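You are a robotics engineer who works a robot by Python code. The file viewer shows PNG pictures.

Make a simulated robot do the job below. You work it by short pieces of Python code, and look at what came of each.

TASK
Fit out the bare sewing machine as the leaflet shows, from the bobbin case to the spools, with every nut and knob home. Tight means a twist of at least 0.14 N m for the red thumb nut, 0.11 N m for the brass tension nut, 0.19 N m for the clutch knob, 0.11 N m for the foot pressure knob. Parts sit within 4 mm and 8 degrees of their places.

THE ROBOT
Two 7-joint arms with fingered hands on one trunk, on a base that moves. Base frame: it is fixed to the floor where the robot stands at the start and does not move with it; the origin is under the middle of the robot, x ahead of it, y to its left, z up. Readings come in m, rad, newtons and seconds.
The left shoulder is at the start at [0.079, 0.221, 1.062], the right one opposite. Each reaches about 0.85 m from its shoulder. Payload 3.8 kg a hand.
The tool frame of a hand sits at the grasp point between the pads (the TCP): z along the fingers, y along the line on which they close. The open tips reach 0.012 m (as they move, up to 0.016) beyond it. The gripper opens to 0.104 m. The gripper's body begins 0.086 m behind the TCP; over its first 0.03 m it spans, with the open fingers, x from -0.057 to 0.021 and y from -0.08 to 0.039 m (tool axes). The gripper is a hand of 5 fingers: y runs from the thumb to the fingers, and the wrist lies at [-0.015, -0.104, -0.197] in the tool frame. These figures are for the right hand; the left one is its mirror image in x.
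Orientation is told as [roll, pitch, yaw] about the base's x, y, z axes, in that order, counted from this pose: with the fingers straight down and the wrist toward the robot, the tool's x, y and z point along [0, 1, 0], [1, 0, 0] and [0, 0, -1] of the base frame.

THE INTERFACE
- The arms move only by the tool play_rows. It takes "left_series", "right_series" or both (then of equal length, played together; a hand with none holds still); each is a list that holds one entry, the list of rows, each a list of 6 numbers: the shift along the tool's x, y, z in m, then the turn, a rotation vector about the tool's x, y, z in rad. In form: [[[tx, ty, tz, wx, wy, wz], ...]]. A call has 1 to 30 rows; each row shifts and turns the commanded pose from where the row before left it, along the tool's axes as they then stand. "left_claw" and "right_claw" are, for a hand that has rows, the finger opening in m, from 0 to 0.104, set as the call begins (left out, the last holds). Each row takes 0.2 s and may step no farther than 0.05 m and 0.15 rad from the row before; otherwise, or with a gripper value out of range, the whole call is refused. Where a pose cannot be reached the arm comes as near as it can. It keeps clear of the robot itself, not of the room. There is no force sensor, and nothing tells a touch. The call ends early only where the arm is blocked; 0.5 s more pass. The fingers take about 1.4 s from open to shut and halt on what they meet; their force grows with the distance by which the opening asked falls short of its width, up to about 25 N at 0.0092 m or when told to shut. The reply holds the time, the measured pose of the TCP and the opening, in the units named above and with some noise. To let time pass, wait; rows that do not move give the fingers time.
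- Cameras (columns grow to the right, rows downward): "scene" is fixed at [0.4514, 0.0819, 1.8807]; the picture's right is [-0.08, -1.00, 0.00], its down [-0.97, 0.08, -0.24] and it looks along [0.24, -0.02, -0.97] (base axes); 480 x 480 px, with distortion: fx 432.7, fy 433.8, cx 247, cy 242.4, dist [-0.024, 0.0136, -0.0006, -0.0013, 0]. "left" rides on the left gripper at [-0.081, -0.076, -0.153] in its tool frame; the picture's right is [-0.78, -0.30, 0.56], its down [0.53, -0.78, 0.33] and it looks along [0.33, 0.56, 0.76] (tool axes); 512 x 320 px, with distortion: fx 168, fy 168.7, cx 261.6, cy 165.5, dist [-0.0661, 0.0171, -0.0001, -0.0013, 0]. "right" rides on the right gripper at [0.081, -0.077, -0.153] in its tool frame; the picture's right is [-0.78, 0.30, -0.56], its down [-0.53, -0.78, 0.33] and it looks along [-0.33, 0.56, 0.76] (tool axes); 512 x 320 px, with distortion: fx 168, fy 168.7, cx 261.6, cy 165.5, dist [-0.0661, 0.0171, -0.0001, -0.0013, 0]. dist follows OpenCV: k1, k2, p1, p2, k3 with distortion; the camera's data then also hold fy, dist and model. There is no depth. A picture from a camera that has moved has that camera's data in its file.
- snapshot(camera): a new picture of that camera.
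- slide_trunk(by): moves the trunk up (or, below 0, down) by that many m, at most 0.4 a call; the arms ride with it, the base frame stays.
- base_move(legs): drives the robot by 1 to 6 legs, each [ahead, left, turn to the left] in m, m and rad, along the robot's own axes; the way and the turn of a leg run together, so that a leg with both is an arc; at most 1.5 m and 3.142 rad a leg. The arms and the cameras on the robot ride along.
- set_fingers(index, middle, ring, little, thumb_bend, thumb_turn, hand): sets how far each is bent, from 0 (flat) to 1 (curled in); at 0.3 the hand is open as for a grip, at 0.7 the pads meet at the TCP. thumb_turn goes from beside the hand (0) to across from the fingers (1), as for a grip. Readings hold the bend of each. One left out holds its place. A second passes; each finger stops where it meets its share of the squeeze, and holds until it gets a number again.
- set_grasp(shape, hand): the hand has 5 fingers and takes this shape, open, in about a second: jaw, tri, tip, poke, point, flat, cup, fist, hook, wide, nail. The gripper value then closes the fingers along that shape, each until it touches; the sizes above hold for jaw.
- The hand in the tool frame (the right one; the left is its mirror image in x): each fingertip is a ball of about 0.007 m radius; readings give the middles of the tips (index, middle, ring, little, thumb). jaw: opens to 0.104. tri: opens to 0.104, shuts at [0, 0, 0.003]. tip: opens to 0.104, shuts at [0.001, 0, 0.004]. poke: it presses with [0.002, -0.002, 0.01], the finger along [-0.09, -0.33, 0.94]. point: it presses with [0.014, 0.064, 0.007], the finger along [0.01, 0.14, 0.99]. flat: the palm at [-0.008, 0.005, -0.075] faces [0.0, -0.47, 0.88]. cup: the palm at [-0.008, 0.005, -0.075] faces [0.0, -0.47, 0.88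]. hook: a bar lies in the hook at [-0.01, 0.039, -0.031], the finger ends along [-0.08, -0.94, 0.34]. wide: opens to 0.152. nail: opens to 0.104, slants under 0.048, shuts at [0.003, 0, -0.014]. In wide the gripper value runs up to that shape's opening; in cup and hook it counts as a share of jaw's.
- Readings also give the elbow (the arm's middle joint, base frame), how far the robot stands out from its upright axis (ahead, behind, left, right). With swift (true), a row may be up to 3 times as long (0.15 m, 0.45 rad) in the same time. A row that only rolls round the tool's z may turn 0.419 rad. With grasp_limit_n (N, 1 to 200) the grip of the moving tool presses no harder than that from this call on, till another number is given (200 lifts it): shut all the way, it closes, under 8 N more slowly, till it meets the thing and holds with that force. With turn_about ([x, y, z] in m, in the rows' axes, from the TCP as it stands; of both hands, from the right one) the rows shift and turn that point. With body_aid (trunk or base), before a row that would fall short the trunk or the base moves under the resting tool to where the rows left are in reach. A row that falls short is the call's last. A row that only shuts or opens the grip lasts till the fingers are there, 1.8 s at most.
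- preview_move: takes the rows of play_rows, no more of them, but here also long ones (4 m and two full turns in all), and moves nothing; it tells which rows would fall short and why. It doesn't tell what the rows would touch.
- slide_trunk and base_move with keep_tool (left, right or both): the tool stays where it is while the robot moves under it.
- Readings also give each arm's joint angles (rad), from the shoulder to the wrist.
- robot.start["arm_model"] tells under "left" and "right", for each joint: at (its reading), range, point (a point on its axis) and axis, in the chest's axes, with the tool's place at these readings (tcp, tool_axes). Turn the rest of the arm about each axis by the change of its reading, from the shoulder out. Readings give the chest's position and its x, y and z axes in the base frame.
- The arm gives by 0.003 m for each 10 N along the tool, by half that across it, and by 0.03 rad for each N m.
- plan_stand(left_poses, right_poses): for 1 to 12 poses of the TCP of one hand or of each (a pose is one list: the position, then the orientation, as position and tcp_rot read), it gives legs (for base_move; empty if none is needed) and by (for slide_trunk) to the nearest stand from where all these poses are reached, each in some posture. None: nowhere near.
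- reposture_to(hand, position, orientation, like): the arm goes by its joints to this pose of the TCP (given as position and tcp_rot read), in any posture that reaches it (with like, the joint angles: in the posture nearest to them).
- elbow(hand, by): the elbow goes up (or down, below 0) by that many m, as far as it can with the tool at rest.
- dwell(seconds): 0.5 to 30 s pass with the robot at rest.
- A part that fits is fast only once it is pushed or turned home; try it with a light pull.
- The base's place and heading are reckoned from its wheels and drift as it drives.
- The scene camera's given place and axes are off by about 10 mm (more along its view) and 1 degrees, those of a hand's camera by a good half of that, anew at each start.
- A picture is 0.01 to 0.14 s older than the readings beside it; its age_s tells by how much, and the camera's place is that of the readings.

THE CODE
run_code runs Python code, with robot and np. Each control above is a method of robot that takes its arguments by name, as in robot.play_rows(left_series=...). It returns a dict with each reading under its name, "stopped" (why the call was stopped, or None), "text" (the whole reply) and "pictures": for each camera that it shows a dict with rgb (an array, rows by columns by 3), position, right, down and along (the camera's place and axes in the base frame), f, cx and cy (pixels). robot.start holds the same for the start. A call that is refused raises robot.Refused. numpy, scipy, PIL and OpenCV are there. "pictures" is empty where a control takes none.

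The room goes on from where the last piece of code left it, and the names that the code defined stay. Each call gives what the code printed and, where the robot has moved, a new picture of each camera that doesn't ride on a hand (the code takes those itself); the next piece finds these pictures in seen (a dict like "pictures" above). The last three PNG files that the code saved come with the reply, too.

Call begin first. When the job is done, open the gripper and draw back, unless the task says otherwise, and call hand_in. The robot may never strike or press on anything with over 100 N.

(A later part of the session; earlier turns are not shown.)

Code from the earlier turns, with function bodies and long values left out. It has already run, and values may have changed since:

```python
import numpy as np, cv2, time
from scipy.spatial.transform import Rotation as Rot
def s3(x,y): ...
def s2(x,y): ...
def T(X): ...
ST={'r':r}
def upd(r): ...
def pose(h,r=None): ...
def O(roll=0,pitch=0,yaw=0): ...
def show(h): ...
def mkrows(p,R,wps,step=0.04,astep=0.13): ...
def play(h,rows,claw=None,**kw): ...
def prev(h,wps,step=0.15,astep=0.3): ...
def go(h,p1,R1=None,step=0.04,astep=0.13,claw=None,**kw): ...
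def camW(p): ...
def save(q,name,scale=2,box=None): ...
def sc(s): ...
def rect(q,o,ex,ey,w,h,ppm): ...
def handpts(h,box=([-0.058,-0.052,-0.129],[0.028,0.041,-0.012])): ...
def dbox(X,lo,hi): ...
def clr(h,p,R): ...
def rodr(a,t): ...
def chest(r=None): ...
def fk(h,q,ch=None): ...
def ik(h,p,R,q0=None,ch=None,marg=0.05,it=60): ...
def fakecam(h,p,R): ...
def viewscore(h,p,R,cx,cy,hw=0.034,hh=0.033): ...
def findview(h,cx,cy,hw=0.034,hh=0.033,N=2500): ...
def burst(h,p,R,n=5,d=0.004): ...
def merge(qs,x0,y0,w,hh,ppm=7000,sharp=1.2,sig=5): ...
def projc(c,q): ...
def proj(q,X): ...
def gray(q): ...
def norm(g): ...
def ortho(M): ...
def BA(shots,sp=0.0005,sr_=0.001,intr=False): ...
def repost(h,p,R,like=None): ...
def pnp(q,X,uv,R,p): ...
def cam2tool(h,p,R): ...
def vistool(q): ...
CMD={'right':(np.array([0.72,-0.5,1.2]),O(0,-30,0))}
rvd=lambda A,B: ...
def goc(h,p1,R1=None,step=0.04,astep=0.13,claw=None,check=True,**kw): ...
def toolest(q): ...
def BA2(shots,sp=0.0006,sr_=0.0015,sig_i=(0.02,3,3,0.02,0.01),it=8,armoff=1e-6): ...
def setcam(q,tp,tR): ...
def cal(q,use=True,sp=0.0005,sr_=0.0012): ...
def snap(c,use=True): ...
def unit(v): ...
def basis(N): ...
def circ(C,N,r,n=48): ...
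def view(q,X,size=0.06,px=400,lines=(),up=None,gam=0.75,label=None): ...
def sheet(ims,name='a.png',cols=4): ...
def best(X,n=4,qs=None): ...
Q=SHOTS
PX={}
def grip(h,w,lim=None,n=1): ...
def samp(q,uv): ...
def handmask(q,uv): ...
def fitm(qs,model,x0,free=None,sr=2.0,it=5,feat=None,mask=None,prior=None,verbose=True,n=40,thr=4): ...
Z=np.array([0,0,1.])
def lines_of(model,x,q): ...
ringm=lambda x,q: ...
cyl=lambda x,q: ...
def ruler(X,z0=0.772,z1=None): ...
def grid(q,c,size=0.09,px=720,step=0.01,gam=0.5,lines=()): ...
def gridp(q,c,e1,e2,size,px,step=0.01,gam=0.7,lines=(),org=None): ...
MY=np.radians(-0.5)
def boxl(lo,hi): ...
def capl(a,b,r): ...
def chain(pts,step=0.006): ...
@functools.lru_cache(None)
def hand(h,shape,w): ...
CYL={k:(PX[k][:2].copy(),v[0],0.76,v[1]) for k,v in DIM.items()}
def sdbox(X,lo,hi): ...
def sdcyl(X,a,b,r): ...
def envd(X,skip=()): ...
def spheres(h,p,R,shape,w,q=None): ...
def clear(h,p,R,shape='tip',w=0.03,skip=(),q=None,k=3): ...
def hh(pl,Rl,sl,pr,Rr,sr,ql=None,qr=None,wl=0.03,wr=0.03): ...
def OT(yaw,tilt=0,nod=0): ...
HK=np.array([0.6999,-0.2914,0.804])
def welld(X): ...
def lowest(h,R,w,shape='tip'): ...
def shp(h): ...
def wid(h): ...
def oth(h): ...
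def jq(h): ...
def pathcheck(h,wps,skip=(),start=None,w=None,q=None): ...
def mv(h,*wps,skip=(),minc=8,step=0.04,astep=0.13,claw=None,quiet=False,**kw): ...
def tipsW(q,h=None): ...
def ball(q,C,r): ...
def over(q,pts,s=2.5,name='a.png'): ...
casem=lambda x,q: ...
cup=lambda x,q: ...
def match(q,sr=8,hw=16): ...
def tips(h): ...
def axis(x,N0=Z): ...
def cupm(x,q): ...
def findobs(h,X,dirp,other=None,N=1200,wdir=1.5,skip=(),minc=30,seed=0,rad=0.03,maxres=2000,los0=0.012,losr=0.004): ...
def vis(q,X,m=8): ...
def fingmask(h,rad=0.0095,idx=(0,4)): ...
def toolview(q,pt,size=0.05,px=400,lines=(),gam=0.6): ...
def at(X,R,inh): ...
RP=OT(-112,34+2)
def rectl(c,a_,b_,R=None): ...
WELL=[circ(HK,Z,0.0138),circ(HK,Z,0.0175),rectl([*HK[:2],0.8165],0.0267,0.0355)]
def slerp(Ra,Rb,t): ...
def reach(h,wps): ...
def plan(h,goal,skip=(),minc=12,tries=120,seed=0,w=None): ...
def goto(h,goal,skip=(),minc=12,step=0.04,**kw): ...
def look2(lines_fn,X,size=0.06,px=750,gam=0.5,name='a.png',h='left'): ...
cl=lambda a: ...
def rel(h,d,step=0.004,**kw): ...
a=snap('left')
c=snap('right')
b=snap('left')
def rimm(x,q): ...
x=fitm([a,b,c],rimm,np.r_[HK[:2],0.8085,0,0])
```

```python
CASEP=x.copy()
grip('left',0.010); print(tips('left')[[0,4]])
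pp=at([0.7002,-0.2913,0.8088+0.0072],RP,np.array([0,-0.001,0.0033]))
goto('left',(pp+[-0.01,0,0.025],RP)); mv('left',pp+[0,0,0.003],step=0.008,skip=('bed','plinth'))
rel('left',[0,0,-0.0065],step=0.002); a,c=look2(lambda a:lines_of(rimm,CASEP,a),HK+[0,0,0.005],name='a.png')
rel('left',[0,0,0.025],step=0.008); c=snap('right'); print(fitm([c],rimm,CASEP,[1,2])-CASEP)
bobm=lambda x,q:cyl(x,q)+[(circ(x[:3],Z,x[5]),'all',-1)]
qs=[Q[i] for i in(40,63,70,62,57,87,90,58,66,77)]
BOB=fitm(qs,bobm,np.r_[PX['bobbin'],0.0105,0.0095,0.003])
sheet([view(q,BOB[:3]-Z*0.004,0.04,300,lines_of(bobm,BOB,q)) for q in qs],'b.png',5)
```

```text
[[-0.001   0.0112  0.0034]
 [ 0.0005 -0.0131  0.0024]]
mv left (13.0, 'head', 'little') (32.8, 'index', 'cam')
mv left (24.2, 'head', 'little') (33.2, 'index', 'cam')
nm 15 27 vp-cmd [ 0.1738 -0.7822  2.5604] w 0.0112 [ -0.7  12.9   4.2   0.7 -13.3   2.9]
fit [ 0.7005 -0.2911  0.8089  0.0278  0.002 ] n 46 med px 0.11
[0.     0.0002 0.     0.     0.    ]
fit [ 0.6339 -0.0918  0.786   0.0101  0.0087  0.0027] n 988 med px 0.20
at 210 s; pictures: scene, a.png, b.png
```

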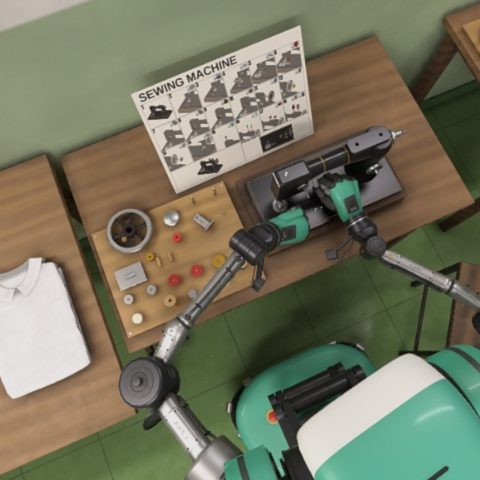

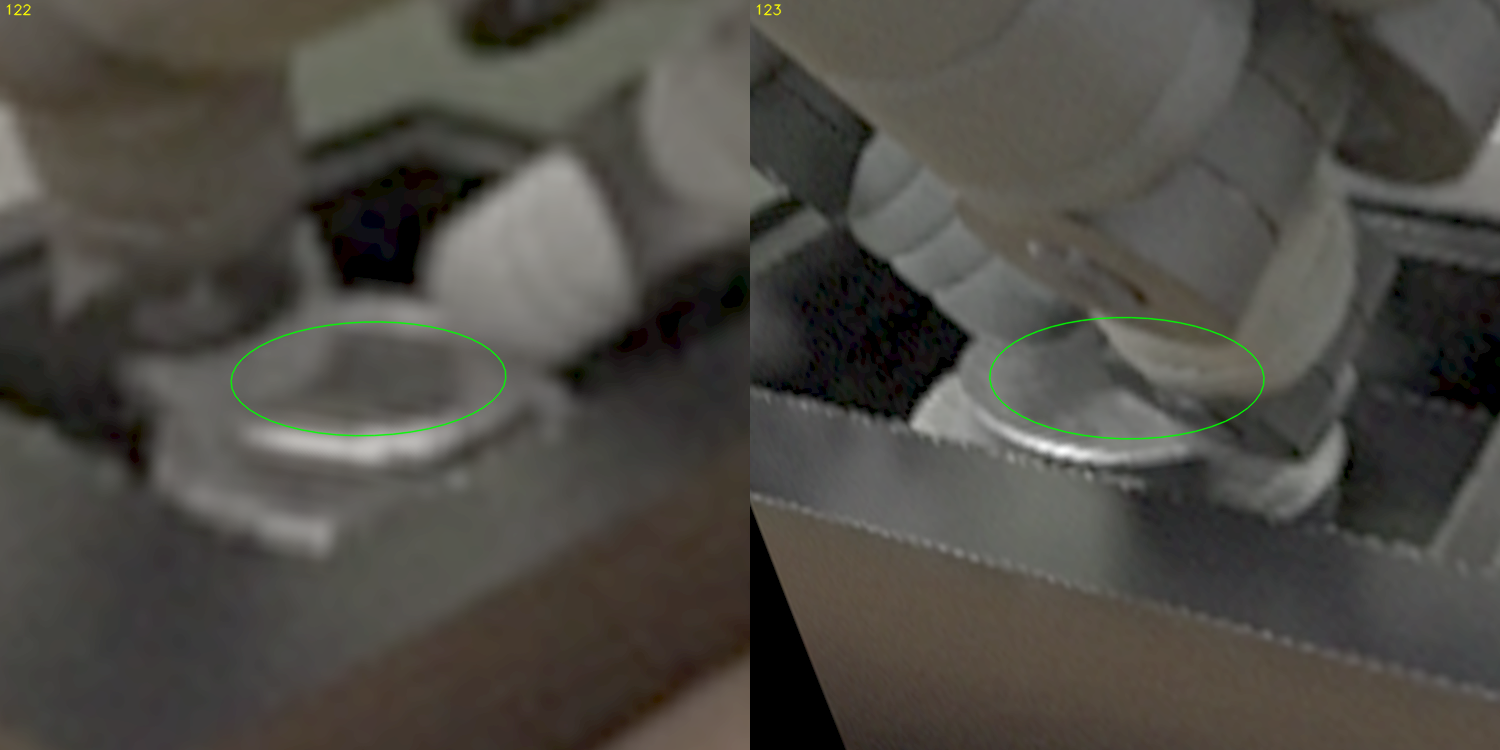

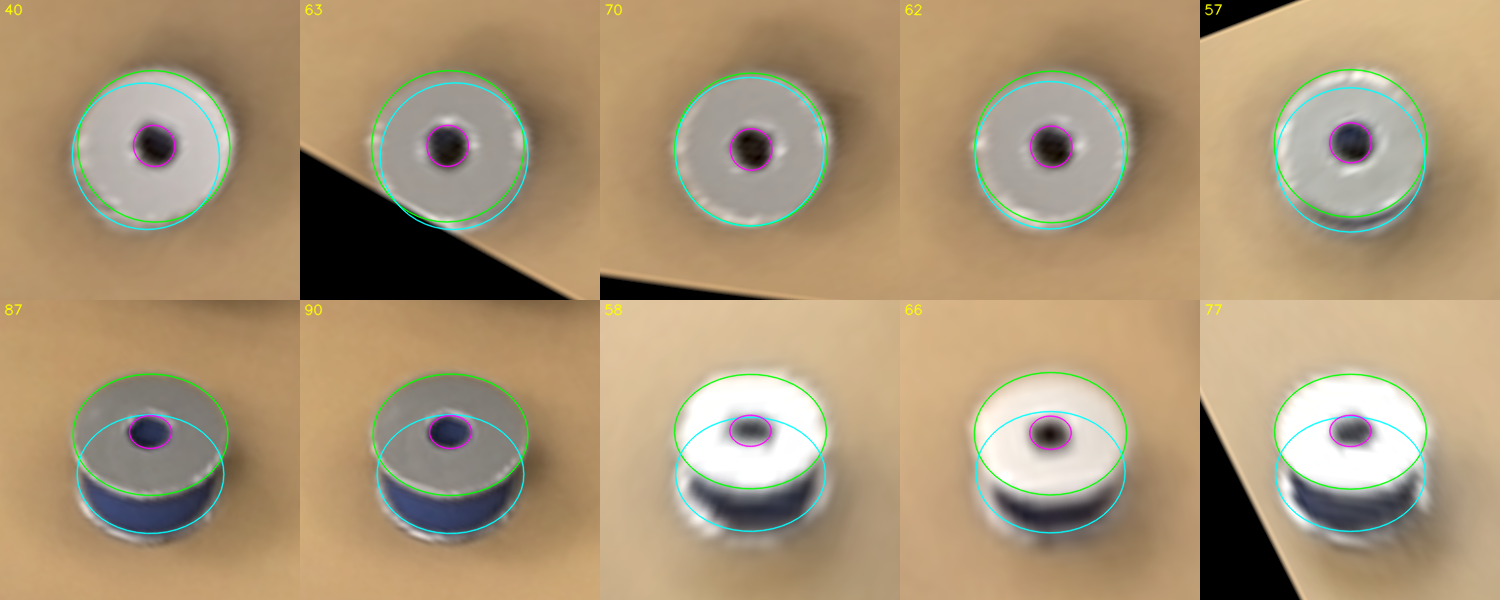

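```python
def yawscan(h,X,inh,tilt,shape,w,skip,yaws=range(-130,61,15),nod=0):
    for yaw in yaws:
        R=OT(yaw,tilt,nod); p=at(X,R,inh); q,e=ik(h,p,R,marg=0.15)
        print(yaw,clear(h,p,R,shape,w,skip=tuple(skip)+('board','table'),q=q,k=2),'ik %.4f'%e,q.round(2))
INB=np.array([0.0,-0.0022,0.0038])
yawscan('left',BOB[:3]-Z*0.0005,INB,36,'tip',0.034,['bobbin'])
```

```text
-130 [(18.6, 'washer', 'thumb'), (25.8, 'blue', 'index')] ik 0.0000 [ 1.27  1.04 -1.22  1.85  2.02 -1.   -1.96]
-115 [(18.8, 'blue', 'index'), (24.4, 'washer', 'thumb')] ik 0.0000 [ 1.28  1.12 -1.28  2.01  1.83 -0.76 -1.62]
-100 [(12.0, 'blue', 'index'), (30.2, 'washer', 'thumb')] ik 0.0000 [ 1.33  1.16 -1.38  2.14  1.42 -0.6  -1.07]
-85 [(3.1, 'blue', 'index'), (33.3, 'washer', 'index')] ik 0.0000 [ 1.35  1.14 -1.43  2.24  0.9  -0.65 -0.41]
-70 [(-4.1, 'blue', 'index'), (26.6, 'washer', 'index')] ik 0.0000 [ 1.3   1.06 -1.39  2.29  0.55 -0.88  0.03]
-55 [(-11.8, 'blue', 'index'), (19.7, 'washer', 'index')] ik 0.0000 [ 1.26  0.94 -1.37  2.29  0.37 -1.17  0.3 ]
-40 [(-16.3, 'blue', 'index'), (12.9, 'washer', 'index')] ik 0.0000 [ 1.24  0.79 -1.36  2.25  0.28 -1.46  0.5 ]
-25 [(-11.2, 'blue', 'index'), (5.5, 'washer', 'index')] ik 0.0000 [ 1.22  0.64 -1.34  2.15  0.22 -1.72  0.65]
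-10 [(-3.1, 'blue', 'index'), (-1.5, 'washer', 'index')] ik 0.0000 [ 1.61  0.52 -1.7   2.03  0.52 -1.82  1.08]
5 [(-4.0, 'washer', 'index'), (7.9, 'blue', 'index')] ik 0.0000 [ 1.89  0.35 -1.95  1.87  0.89 -1.81  1.43]
20 [(-2.7, 'washer', 'index'), (15.8, 'blue', 'mid')] ik 0.0001 [ 1.95  0.24 -2.01  1.71  1.11 -1.84  1.6 ]
35 [(2.0, 'washer', 'index'), (10.5, 'blue', 'thumb')] ik 0.0000 [ 1.99  0.14 -2.08  1.53  1.34 -1.86  1.73]
50 [(0.5, 'blue', 'thumb'), (6.9, 'head', 'cam')] ik 0.0000 [ 2.03  0.05 -2.18  1.35  1.58 -1.85  1.84]
at 210 s; pictures: none, as the robot has not moved
```

```python
def settle(h,p,tol=0.00045,n=3,verbose=True):
    "nudge the command until the seen tool position is p"
    for i in range(n+1):
        a=snap(h); e=p-a['vp']
        if np.abs(e).max()<tol or i==n: break
        rel(h,e*np.where(np.abs(e)>tol*0.6,0.9,0),step=0.002)
    if verbose: print('settle err mm',(e*1e3).round(2),'nm',a['nm'],'it',i)
    return a
pb=at(BOB[:3]-Z*0.0008,RP,INB)
mv('left',CMD['left'][0]+[-0.03,0.03,0.04],claw=0.034)
goto('left',(pb+[0,0,0.05],RP)); mv('left',pb+[0,0,0.02],step=0.012)
a=snap('left'); x=fitm([a],bobm,BOB,[0,1]); print(x-BOB)
if np.linalg.norm(x-BOB)<0.002:
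    mv('left',pb,step=0.007,skip=('bobbin','board'),minc=3); a=settle('left',pb)
    r=grip('left',0.0,4); print(r['left_grip_width'],tips('left')[[0,4]]); b=snap('left')
    x=fitm([b],bobm,BOB,[0,1],mask=fingmask('left',0.008)); INB2=b['vR'].T@(x[:3]-b['vp']); print(INB2)
    rel('left',[0,0,0.03],step=0.008); c=snap('left')
    sheet([view(q,q['vp']+q['vR']@INB2,0.06,500,lines_of(bobm,np.r_[q['vp']+q['vR']@INB2,BOB[3:]],q)) for q in(a,b,c)],'a.png',3)
```

```text
mv left (23.4, 'bed', 'index') (38.8, 'index', 'cam')
mv left (20.7, 'blue', 'index') (47.2, 'index', 'cam')
mv left (17.1, 'bobbin', 'thumb') (180.2, 'index', 'cam')
fit [ 0.6332 -0.0913  0.786   0.0101  0.0087  0.0027] n 100 med px 0.18
[-0.0007  0.0005  0.      0.      0.      0.    ]
mv left (17.5, 'blue', 'index') (184.8, 'index', 'cam')
settle err mm [ 0.36 -0.25 -0.07] nm 33 it 1
0.0161 [[-0.0008  0.0159  0.004 ]
 [ 0.     -0.0146  0.0026]]
fit [ 0.6321 -0.0934  0.786   0.0101  0.0087  0.0027] n 83 med px 0.16
[-0.0002  0.0001  0.0027]
at 218 s; pictures: scene, a.png
```

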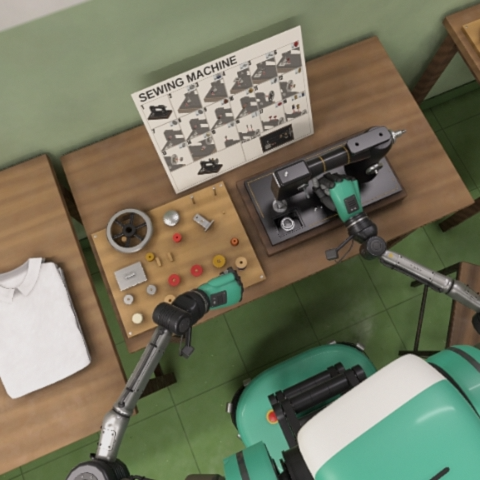

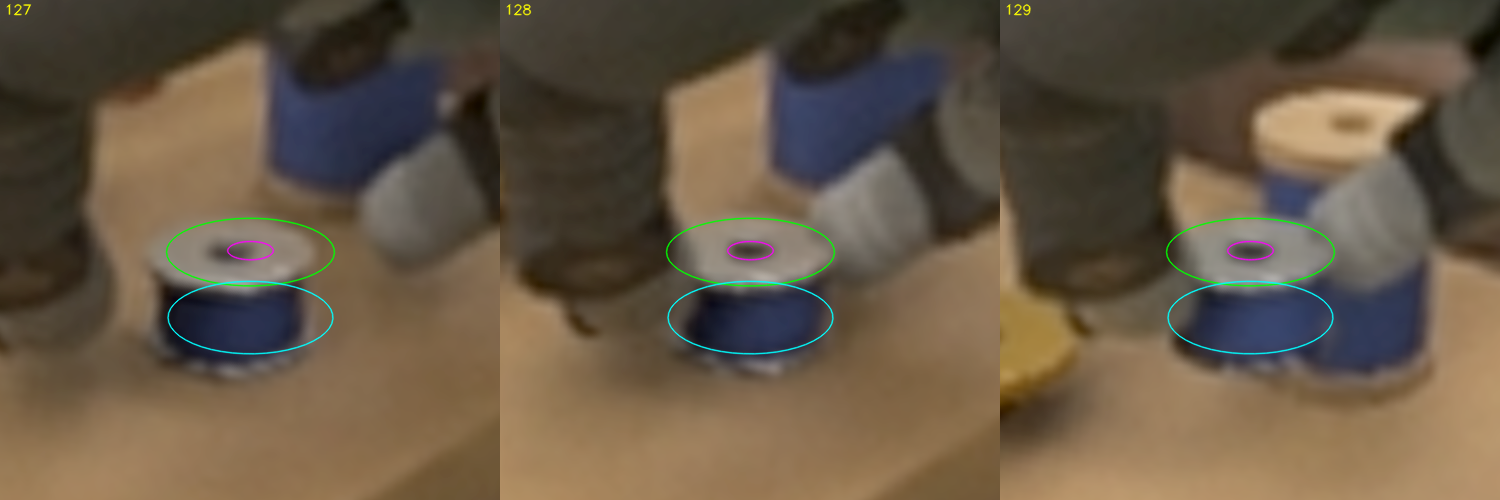

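```python
del CYL['bobbin']; BOB[4]=0.0113; BOB[3]=0.0102
INB2=INB2+RP.T@np.array([0.0005,-0.0004,0])
CT=np.array([0.7002,-0.2912,0.8088])
pw=at(CT+Z*0.0115,RP,INB2)   # bobbin bottom at the rim
rel('left',[0,0,0.05],step=0.015)
goto('left',(pw+[-0.015,0.01,0.04],RP),step=0.025); mv('left',pw+[0,0,0.008],step=0.008,skip=('bed','plinth'))
bl=lambda a:[circ(CT,Z,0.011),circ(CT,Z,0.0132)]+lines_of(bobm,np.r_[a['vp']+a['vR']@INB2,BOB[3:]],a)
a,c=look2(bl,CT+Z*0.008)
```

```text
mv left (27.9, 'tstud', 'little') (40.7, 'index', 'cam')
mv left (23.8, 'head', 'little') (37.5, 'index', 'cam')
nm 21 30 vp-cmd [ 0.1813 -0.0047  0.4994] w 0.016 [ -0.8  15.9   4.    0.  -14.6   2.6]
at 223 s; pictures: scene, a.png
```

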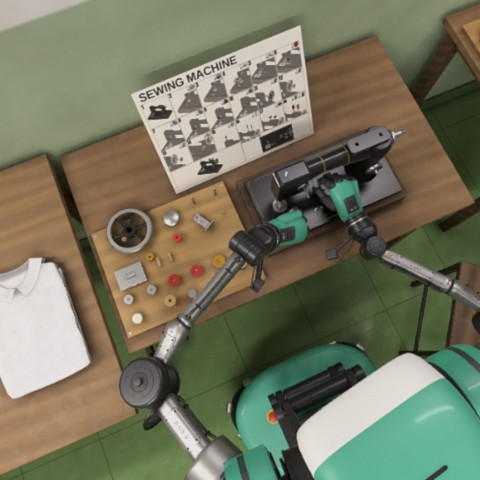

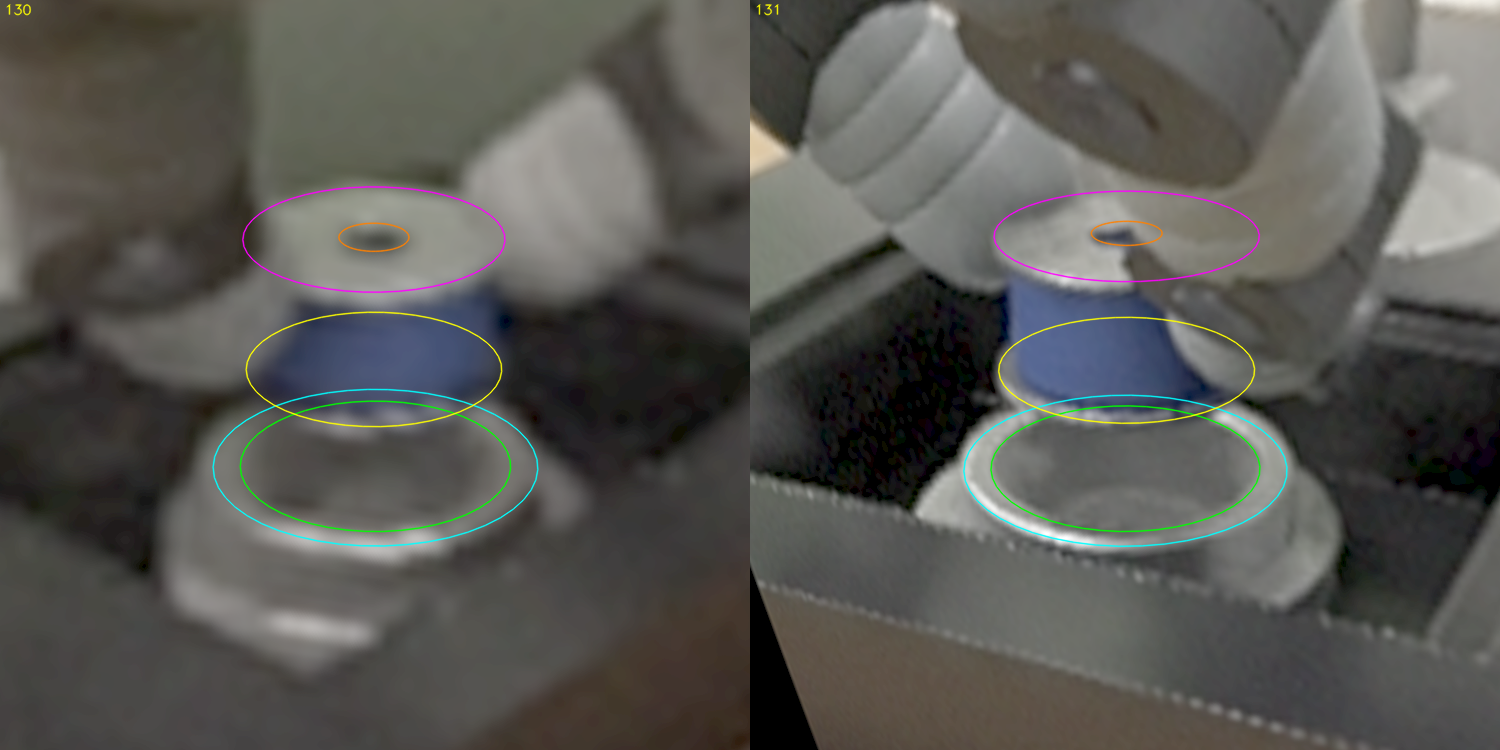

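```python
INB2=INB2+RP.T@np.array([-0.0005,0,0])
rel('left',[0.0001,0,-0.0075],step=0.003)
a,c=look2(bl,CT+Z*0.004); print((a['vp']+a['vR']@INB2-CT)*1e3)
```

```text
nm 19 30 vp-cmd [ 0.8199 -0.0478  1.4292] w 0.016 [ -0.8  15.9   4.    0.  -14.6   2.6]
[ 0.4184 -0.0627 13.4352]
at 224 s; pictures: scene, a.png
```

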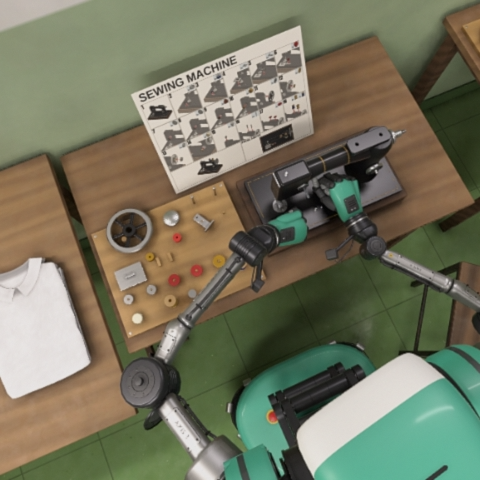

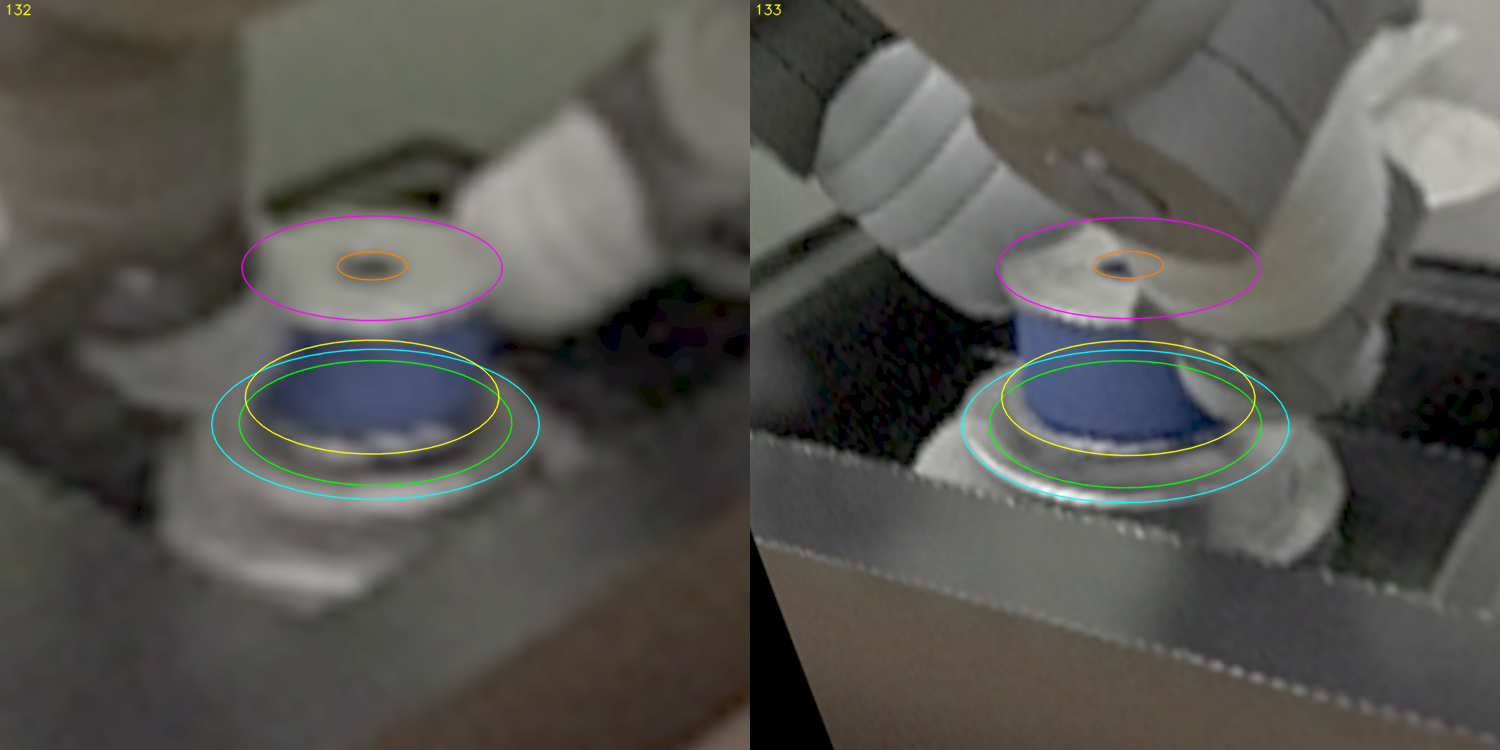

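```python
rel('left',[-0.0003,0,-0.0062],step=0.0015)
a,c=look2(bl,CT+Z*0.004); print((a['vp']+a['vR']@INB2-CT)*1e3)
if (a['vp']+a['vR']@INB2-CT)[2]<0.0095:
    grip('left',0.025); rel('left',[0,0,0.02],step=0.006)
    a,c=look2(lambda a:lines_of(bobm,np.r_[CT[:2],0.8135,BOB[3:]],a),CT+Z*0.004,name='b.png')
```

```text
nm 18 30 vp-cmd [0.531  0.5168 0.8674] w 0.016 [ -0.8  15.9   4.    0.  -14.6   2.6]
[-0.1709  0.5014  6.6735]
nm 24 28 vp-cmd [0.5065 0.8035 0.5934] w 0.0238 [ -0.2  18.8   4.8   0.  -20.    2.7]
at 228 s; pictures: scene, a.png, b.png
```

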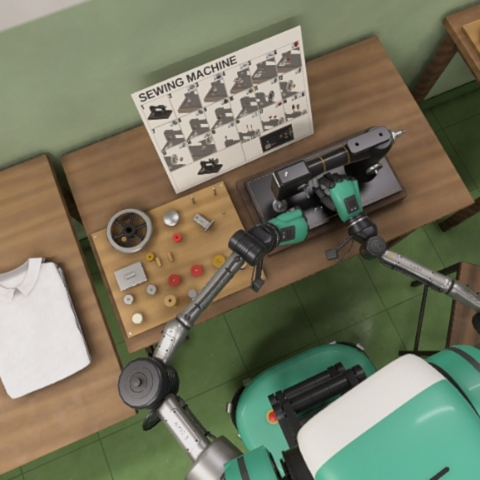

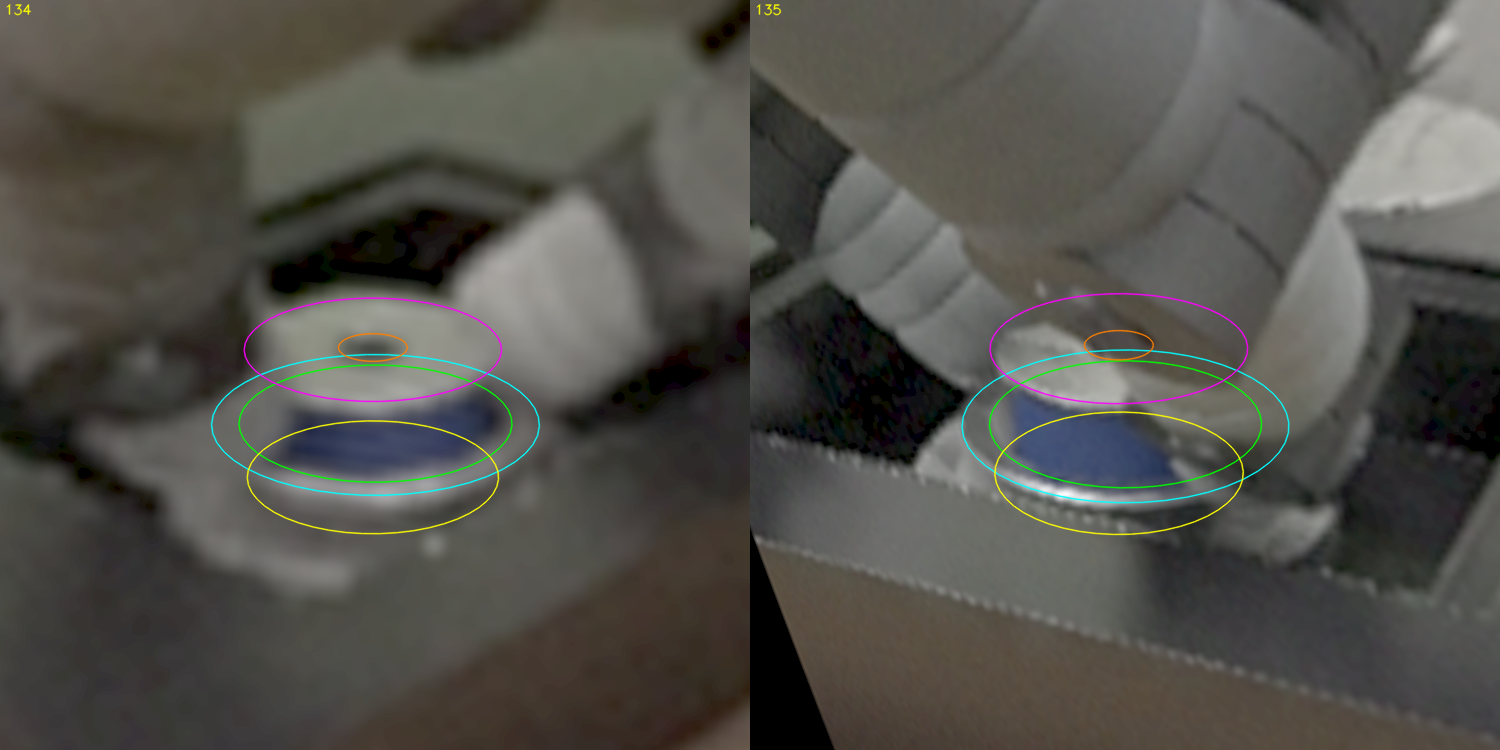

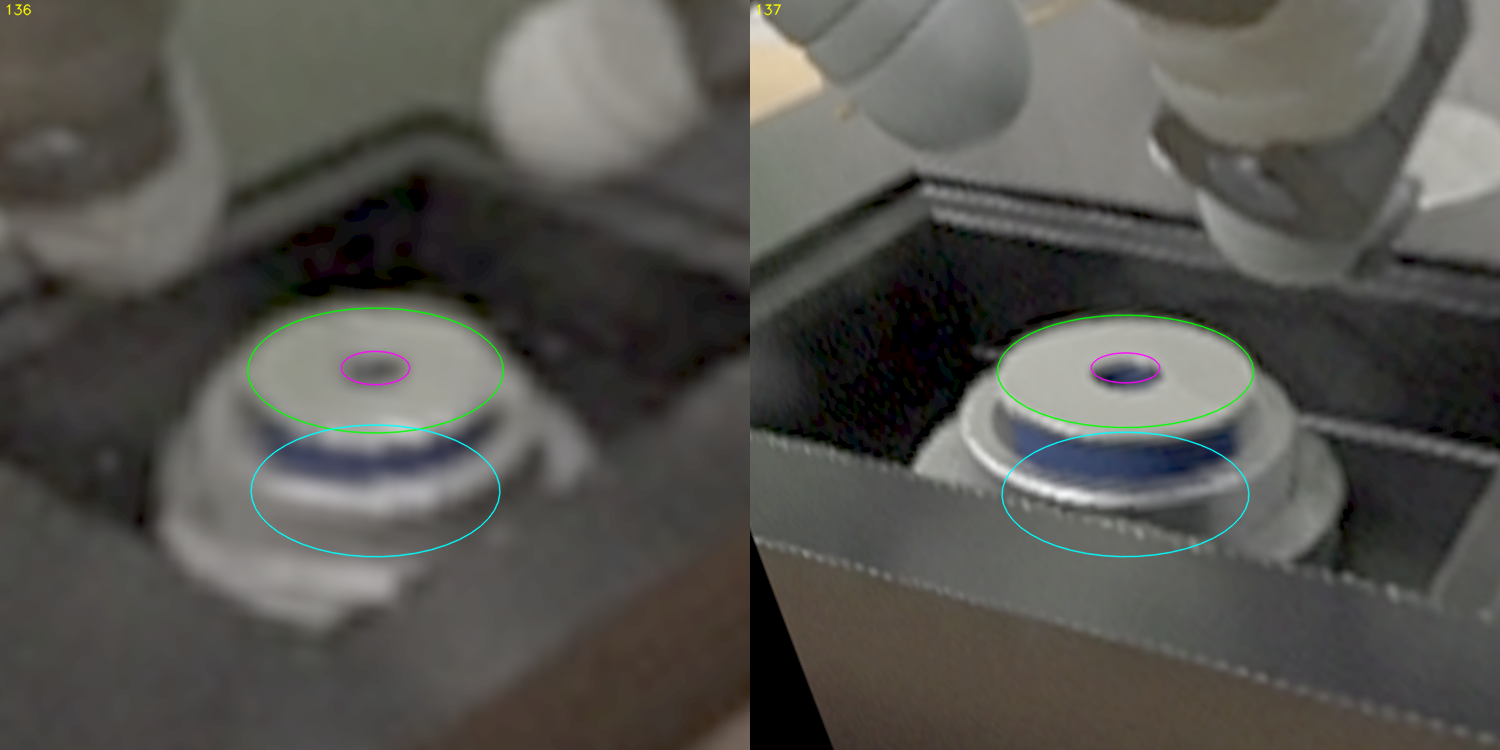

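```python
grip('left',0.004); pp=at([0.7002,-0.2913,0.8133+0.0072],RP,np.array([0,-0.0005,0.0033]))
mv('left',pp+[0,0,0.003],step=0.008,skip=('bed','plinth')); rel('left',[0,0,-0.0055],step=0.002); a=snap('left'); print(a['vp']-CMD['left'][0])
rel('left',[0,0,0.025],step=0.008); c=snap('right'); print(fitm([c],lambda x,q:[(circ(x[:3],Z,0.0102),'all',1)],np.r_[CT[:2],0.8133],[1,2]))
mv('left',CMD['left'][0]+[-0.03,0.03,0.04],claw=0.036)
def seg(a,b,n=14,m=0.06): t=np.linspace(m,1-m,n)[:,None]; return np.array(a)*(1-t)+np.array(b)*t
def Rz(a): return Rot.from_euler('z',a).as_matrix()
def platem(x,q):
    R=Rz(x[3])@Rot.from_rotvec([x[6],x[7],0]).as_matrix() if len(x)>6 else Rz(x[3]); P=rectl(x[:3],x[4],x[5],R); out=[]
    for i in range(4):
        s=seg(P[i],P[i+1]); o=(P[i]+P[i+1])/2-x[:3]
        if q is not None and (q['position']-s[7])@o>0: s=s-R[:,2]*0.0018
        out.append((s,'all',0))
    return out
qs=[Q[i] for i in(38,37,69,15,79,80)]
sheet([grid(q,[0.7432,0.1262,0.7855],0.1,500,gam=0.8) for q in qs],'a.png',3)
```

```text
mv left (24.0, 'head', 'little') (35.7, 'index', 'cam')
[ 0.0001 -0.0001  0.0013]
fit [ 0.7002 -0.2926  0.8135] n 15 med px 0.18
[ 0.7002 -0.2926  0.8135]
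mv left (21.6, 'tstud', 'little') (40.4, 'index', 'cam')
at 233 s; pictures: scene, a.png
```

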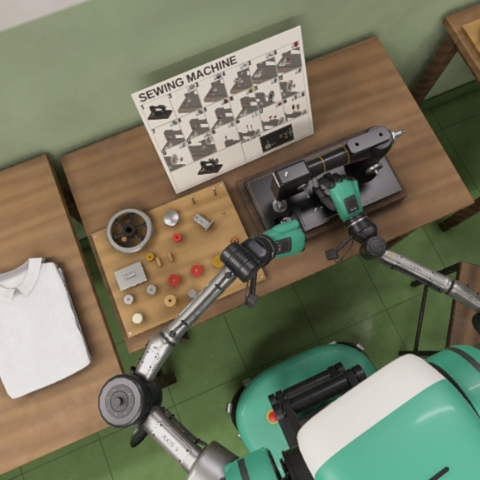

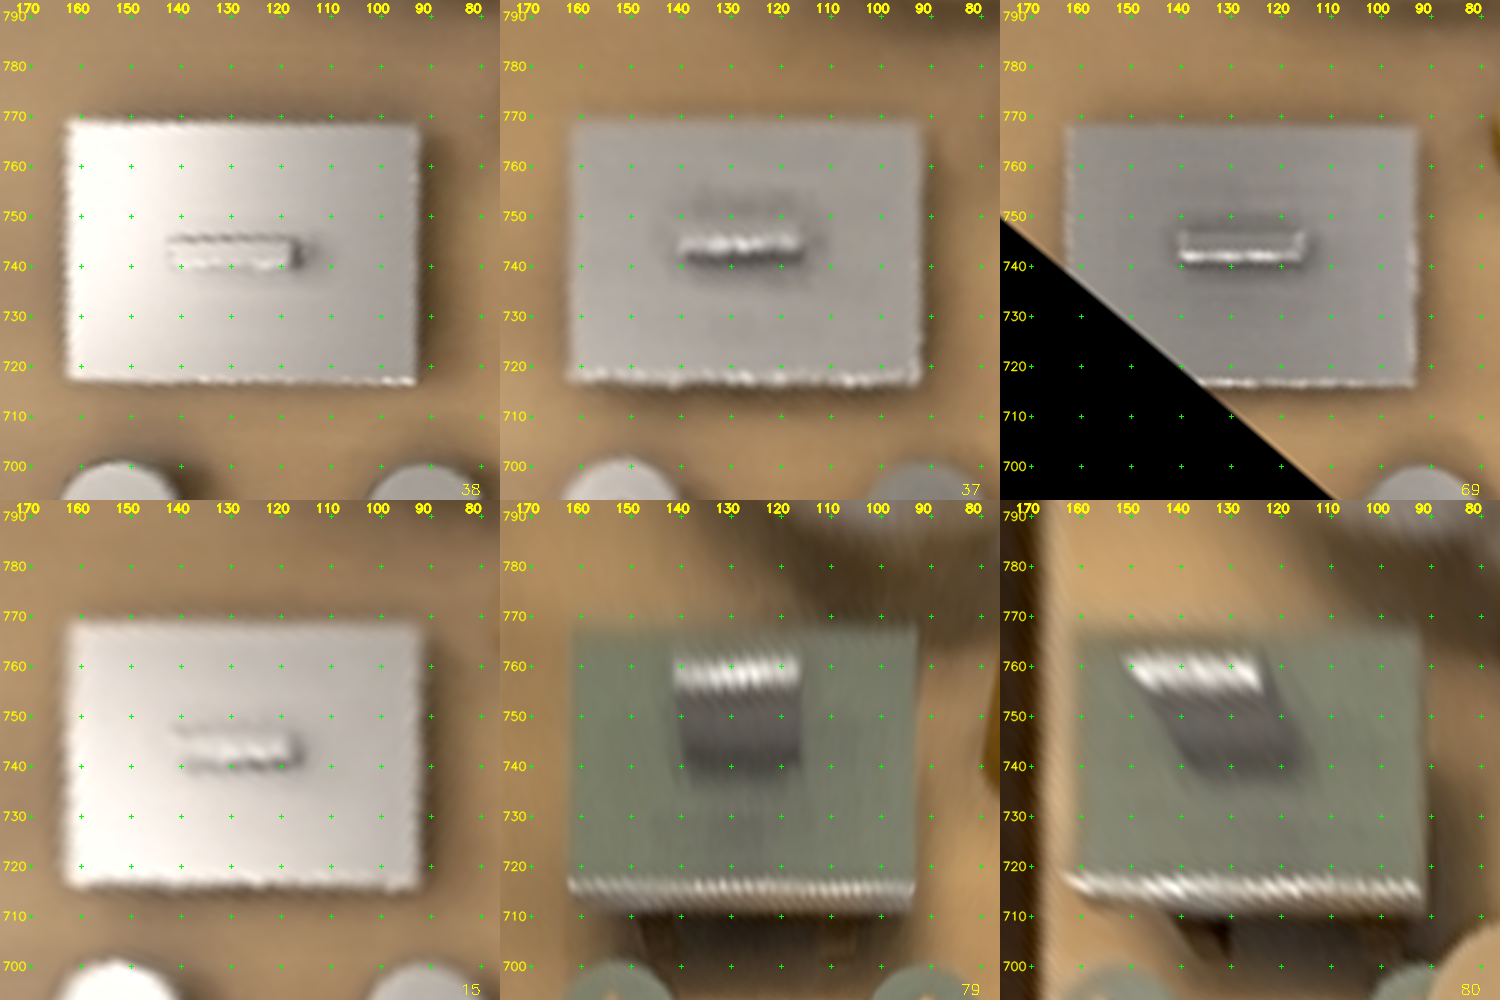

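```python
PL=fitm(qs[:4],platem,np.r_[0.7425,0.1275,0.785,MY,0.026,0.035]); print(np.degrees(PL[3]))
recm=lambda x,q:[(seg(P[i],P[i+1]),'all',0) for P in [rectl(x[:3],x[4],x[5],Rz(x[3]))] for i in range(4)]
def goldm(x,q): return [(seg([x[0],-0.345,x[2]],[x[0]-0.24*np.tan(-x[1]),-0.585,x[2]],40,0.01),'all',0)]
# gold line: ridge positions along the front line
P=[]
for i in(31,32,33,34,35,58,59,64,65,66):
    q=Q[i]; row=[]
    for l_ in np.arange(-0.35,-0.58,-0.02):
        ns=np.arange(0.663,0.674,0.0001); X=np.stack(np.broadcast_arrays(ns[:,None],l_+np.linspace(-0.008,0.008,17)[None,:],0.8165),-1)
        if not all(vis(q,X[k,8]) for k in(0,-1)): row.append(np.nan); continue
        v=samp(q,proj(q,X)); f=(v[...,0]-v[...,2]).mean(1); row.append(ns[f.argmax()] if f.max()-np.median(f)>8 else np.nan)
    row=np.array(row); ls=np.arange(-0.35,-0.58,-0.02); ok=np.isfinite(row)
    if ok.sum()>5: c_=np.polyfit(ls[ok],row[ok],1); print(i,'yaw deg %.2f'%-np.degrees(c_[0]),'n at -0.35 %.4f'%np.polyval(c_,-0.35),ok.sum())
RPL=OT(-90+np.degrees(PL[3]),36); INP=np.array([0,-0.001,0.0036])
ppl=at([PL[0],PL[1],PL[2]+0.0072],RPL,INP); print(clear('left',ppl,RPL,'tip',0.036,('plate',),ik('left',ppl,RPL)[0]))
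goto('left',(ppl+[0,0,0.05],RPL)); mv('left',ppl+[0,0,0.018],step=0.012); a=snap('left'); t=tipsW(a); print(a['nm'],fitm([a],platem,PL,[0,1,3])-PL)
sheet([view(a,PL[:3],0.11,800,lines_of(platem,PL,a)+[ball(a,t[0],0.007),ball(a,t[4],0.0075)])],'a.png',1)
```

```text
fit [ 0.7426  0.1277  0.7857 -0.0118  0.0258  0.0348] n 211 med px 0.16
-0.676801324649524
31 yaw deg -0.55 n at -0.35 0.6695 12
32 yaw deg -0.57 n at -0.35 0.6700 8
33 yaw deg -0.53 n at -0.35 0.6702 8
34 yaw deg -0.56 n at -0.35 0.6696 12
35 yaw deg -0.54 n at -0.35 0.6697 11
58 yaw deg -0.53 n at -0.35 0.6700 8
59 yaw deg -0.53 n at -0.35 0.6699 11
64 yaw deg -0.43 n at -0.35 0.6697 12
65 yaw deg -0.49 n at -0.35 0.6701 12
66 yaw deg -0.52 n at -0.35 0.6700 11
[(11.6, 'board', 'index'), (25.6, 'table', 'index'), (26.1, 'disc1', 'index')]
mv left (42.6, 'plate', 'index') (54.2, 'index', 'cam')
mv left (10.6, 'plate', 'index') (408.9, 'index', 'cam')
fit [0.7426 0.1286 0.7857 0.0079 0.0258 0.0348] n 55 med px 0.23
63 [0.     0.0009 0.     0.0197 0.     0.    ]
at 237 s; pictures: scene, a.png
```

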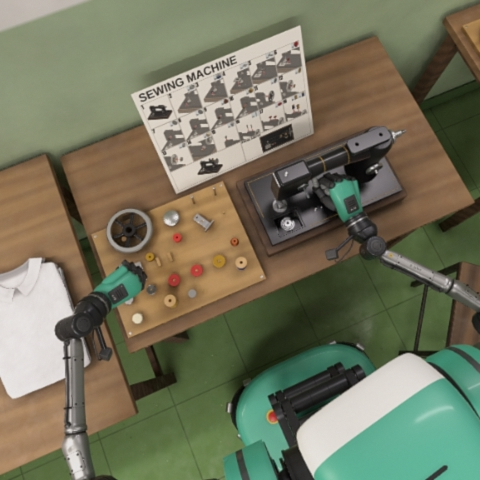

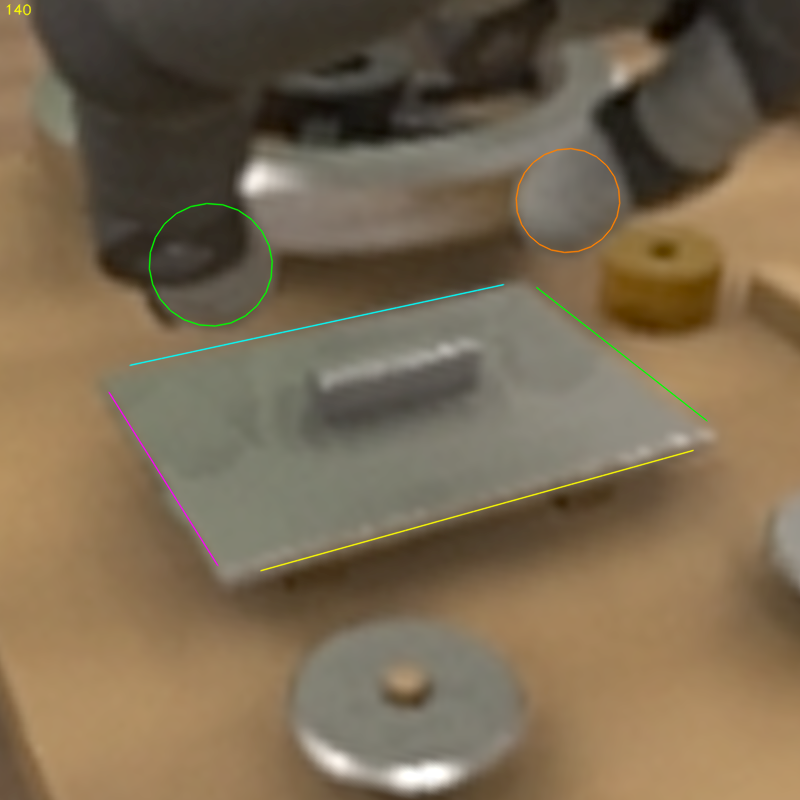

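```python
MY=np.radians(-0.53); RM=Rz(MY); PL[2]=0.7854; PL[3]=MY
mv('left',ppl,step=0.006,skip=('plate','board'),minc=3); a=settle('left',ppl)
r=grip('left',0.0,7.5); print(r['left_grip_width'],tips('left')[[0,4]]); b=snap('left')
rel('left',[0,0,0.03],step=0.008); c=snap('left'); print(ST['r']['left_grip_width'],tips('left')[[0,4]])
ims=[]
for q in(a,b,c):
    x=PL.copy(); t=tipsW(q)
    if q is c: x[:3]+=c['vp']-b['vp']
    ims.append(view(q,x[:3],0.1,520,lines_of(platem,x,q)))
sheet(ims,'a.png',3)
```

```text
mv left (25.6, 'table', 'index') (410.7, 'index', 'cam')
settle err mm [ 0.05  0.08 -0.69] nm 64 it 3
0.0219 [[-0.0003  0.0197  0.0047]
 [ 0.0009 -0.0228  0.0035]]
0.0 [[-0.0025  0.0019  0.0044]
 [-0.0002 -0.0098  0.0022]]
at 242 s; pictures: scene, a.png
```

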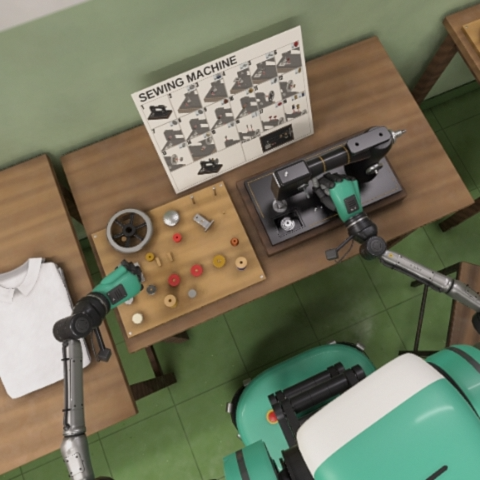

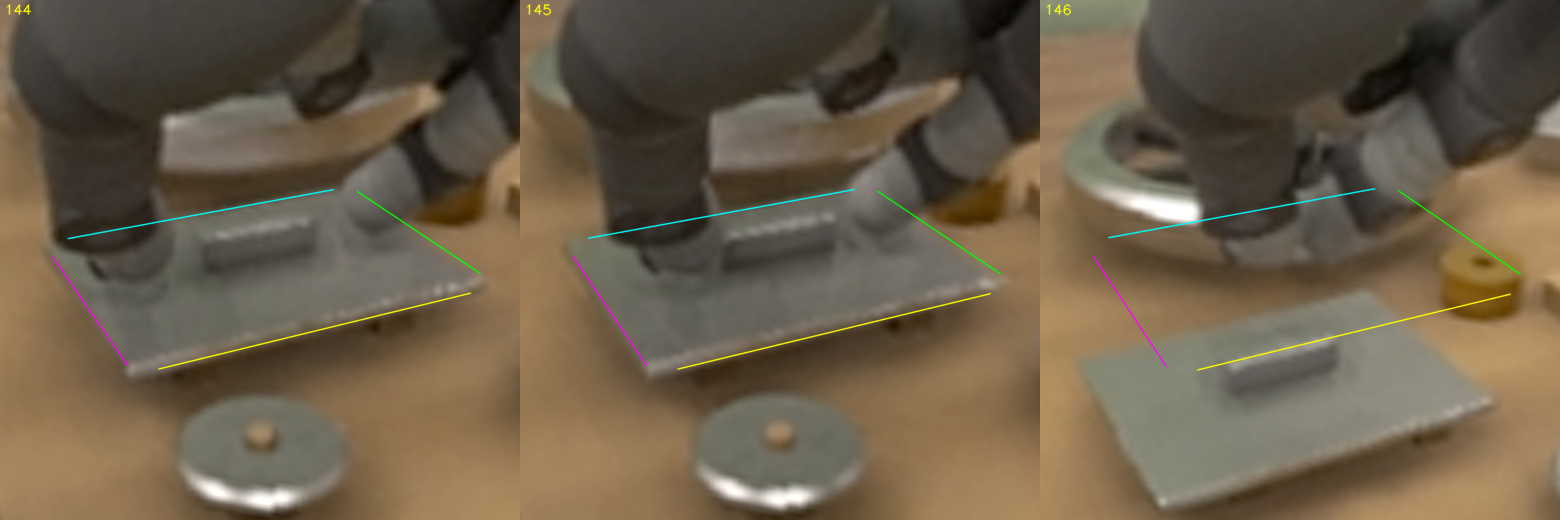

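```python
grip('left',0.034); a=snap('left'); x=fitm([a],platem,PL,[0,1,3]); print(x-PL)
ppl=at([PL[0],PL[1],PL[2]+0.0082],RPL,INP)
mv('left',ppl+[0,0,0.006],step=0.008,skip=('plate','board'),minc=3); mv('left',ppl,step=0.002,skip=('plate','board'),minc=3); a=snap('left'); print((a['vp']-ppl)*1e3)
r=grip('left',0.0,12); print(r['left_grip_width'],tips('left')[[0,4]]); b=snap('left'); print((b['vp']-ppl)*1e3)
rel('left',[0,0,0.004],step=0.002); c=snap('left'); print(ST['r']['left_grip_width'],tips('left')[[0,4]])
ims=[]
for q in(a,b,c):
    x=PL.copy(); t=tipsW(q)
    if q is c: x[:3]+=c['vp']-b['vp']
    ims.append(view(q,x[:3],0.1,520,lines_of(platem,x,q)))
sheet(ims,'a.png',3)
```

```text
fit [0.7424 0.1211 0.7854 0.0369 0.0258 0.0348] n 37 med px 0.16
[-0.0002 -0.0066  0.      0.0462  0.      0.    ]
mv left (30.9, 'brassnut', 'index') (410.6, 'index', 'cam')
mv left (26.3, 'table', 'index') (411.8, 'index', 'cam')
[0.7956 0.1459 0.6552]
0.0166 [[-0.0009  0.0124  0.0049]
 [ 0.0001 -0.0259  0.0037]]
[ 0.9659 -0.1723  0.9972]
0.0098 [[-0.002   0.      0.0031]
 [ 0.0001 -0.0138  0.0014]]
at 247 s; pictures: scene, a.png
```

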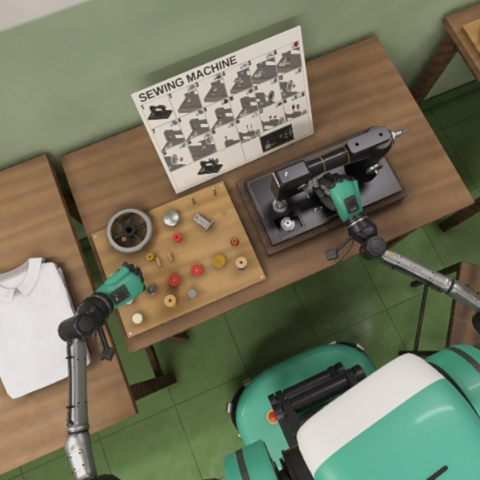

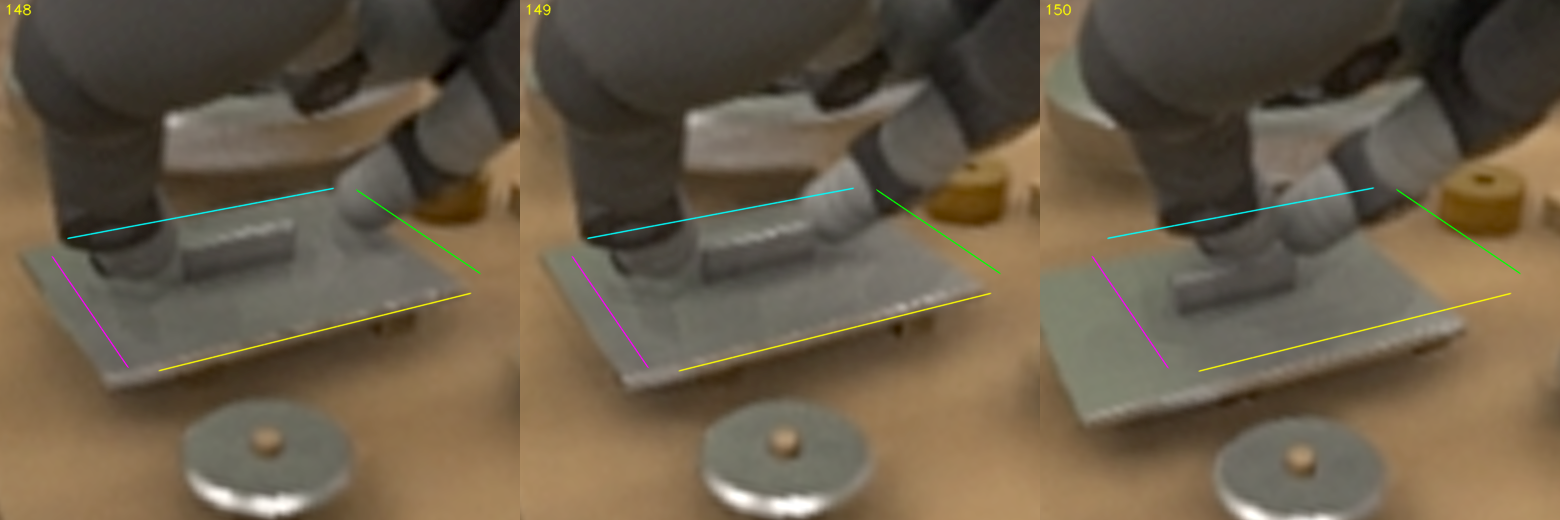

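```python
rel('left',[0,0,0.03],step=0.006); a=snap('left'); print(tips('left')[[0,4]])
grip('left',0.04)
mv('left',(np.array([0.80,0.19,0.88]),OT(-10,0))); b=snap('left')
sheet([view(a,PL[:3],0.13,700),grid(b,[0.7432,0.135,0.7854],0.12,700,gam=0.8)],'a.png',2)
```

```text
[[-0.0021  0.0044  0.0038]
 [-0.0003 -0.0074  0.0032]]
mv left (29.6, 'plate', 'thumb') (413.7, 'index', 'cam')
at 252 s; pictures: scene, a.png
```

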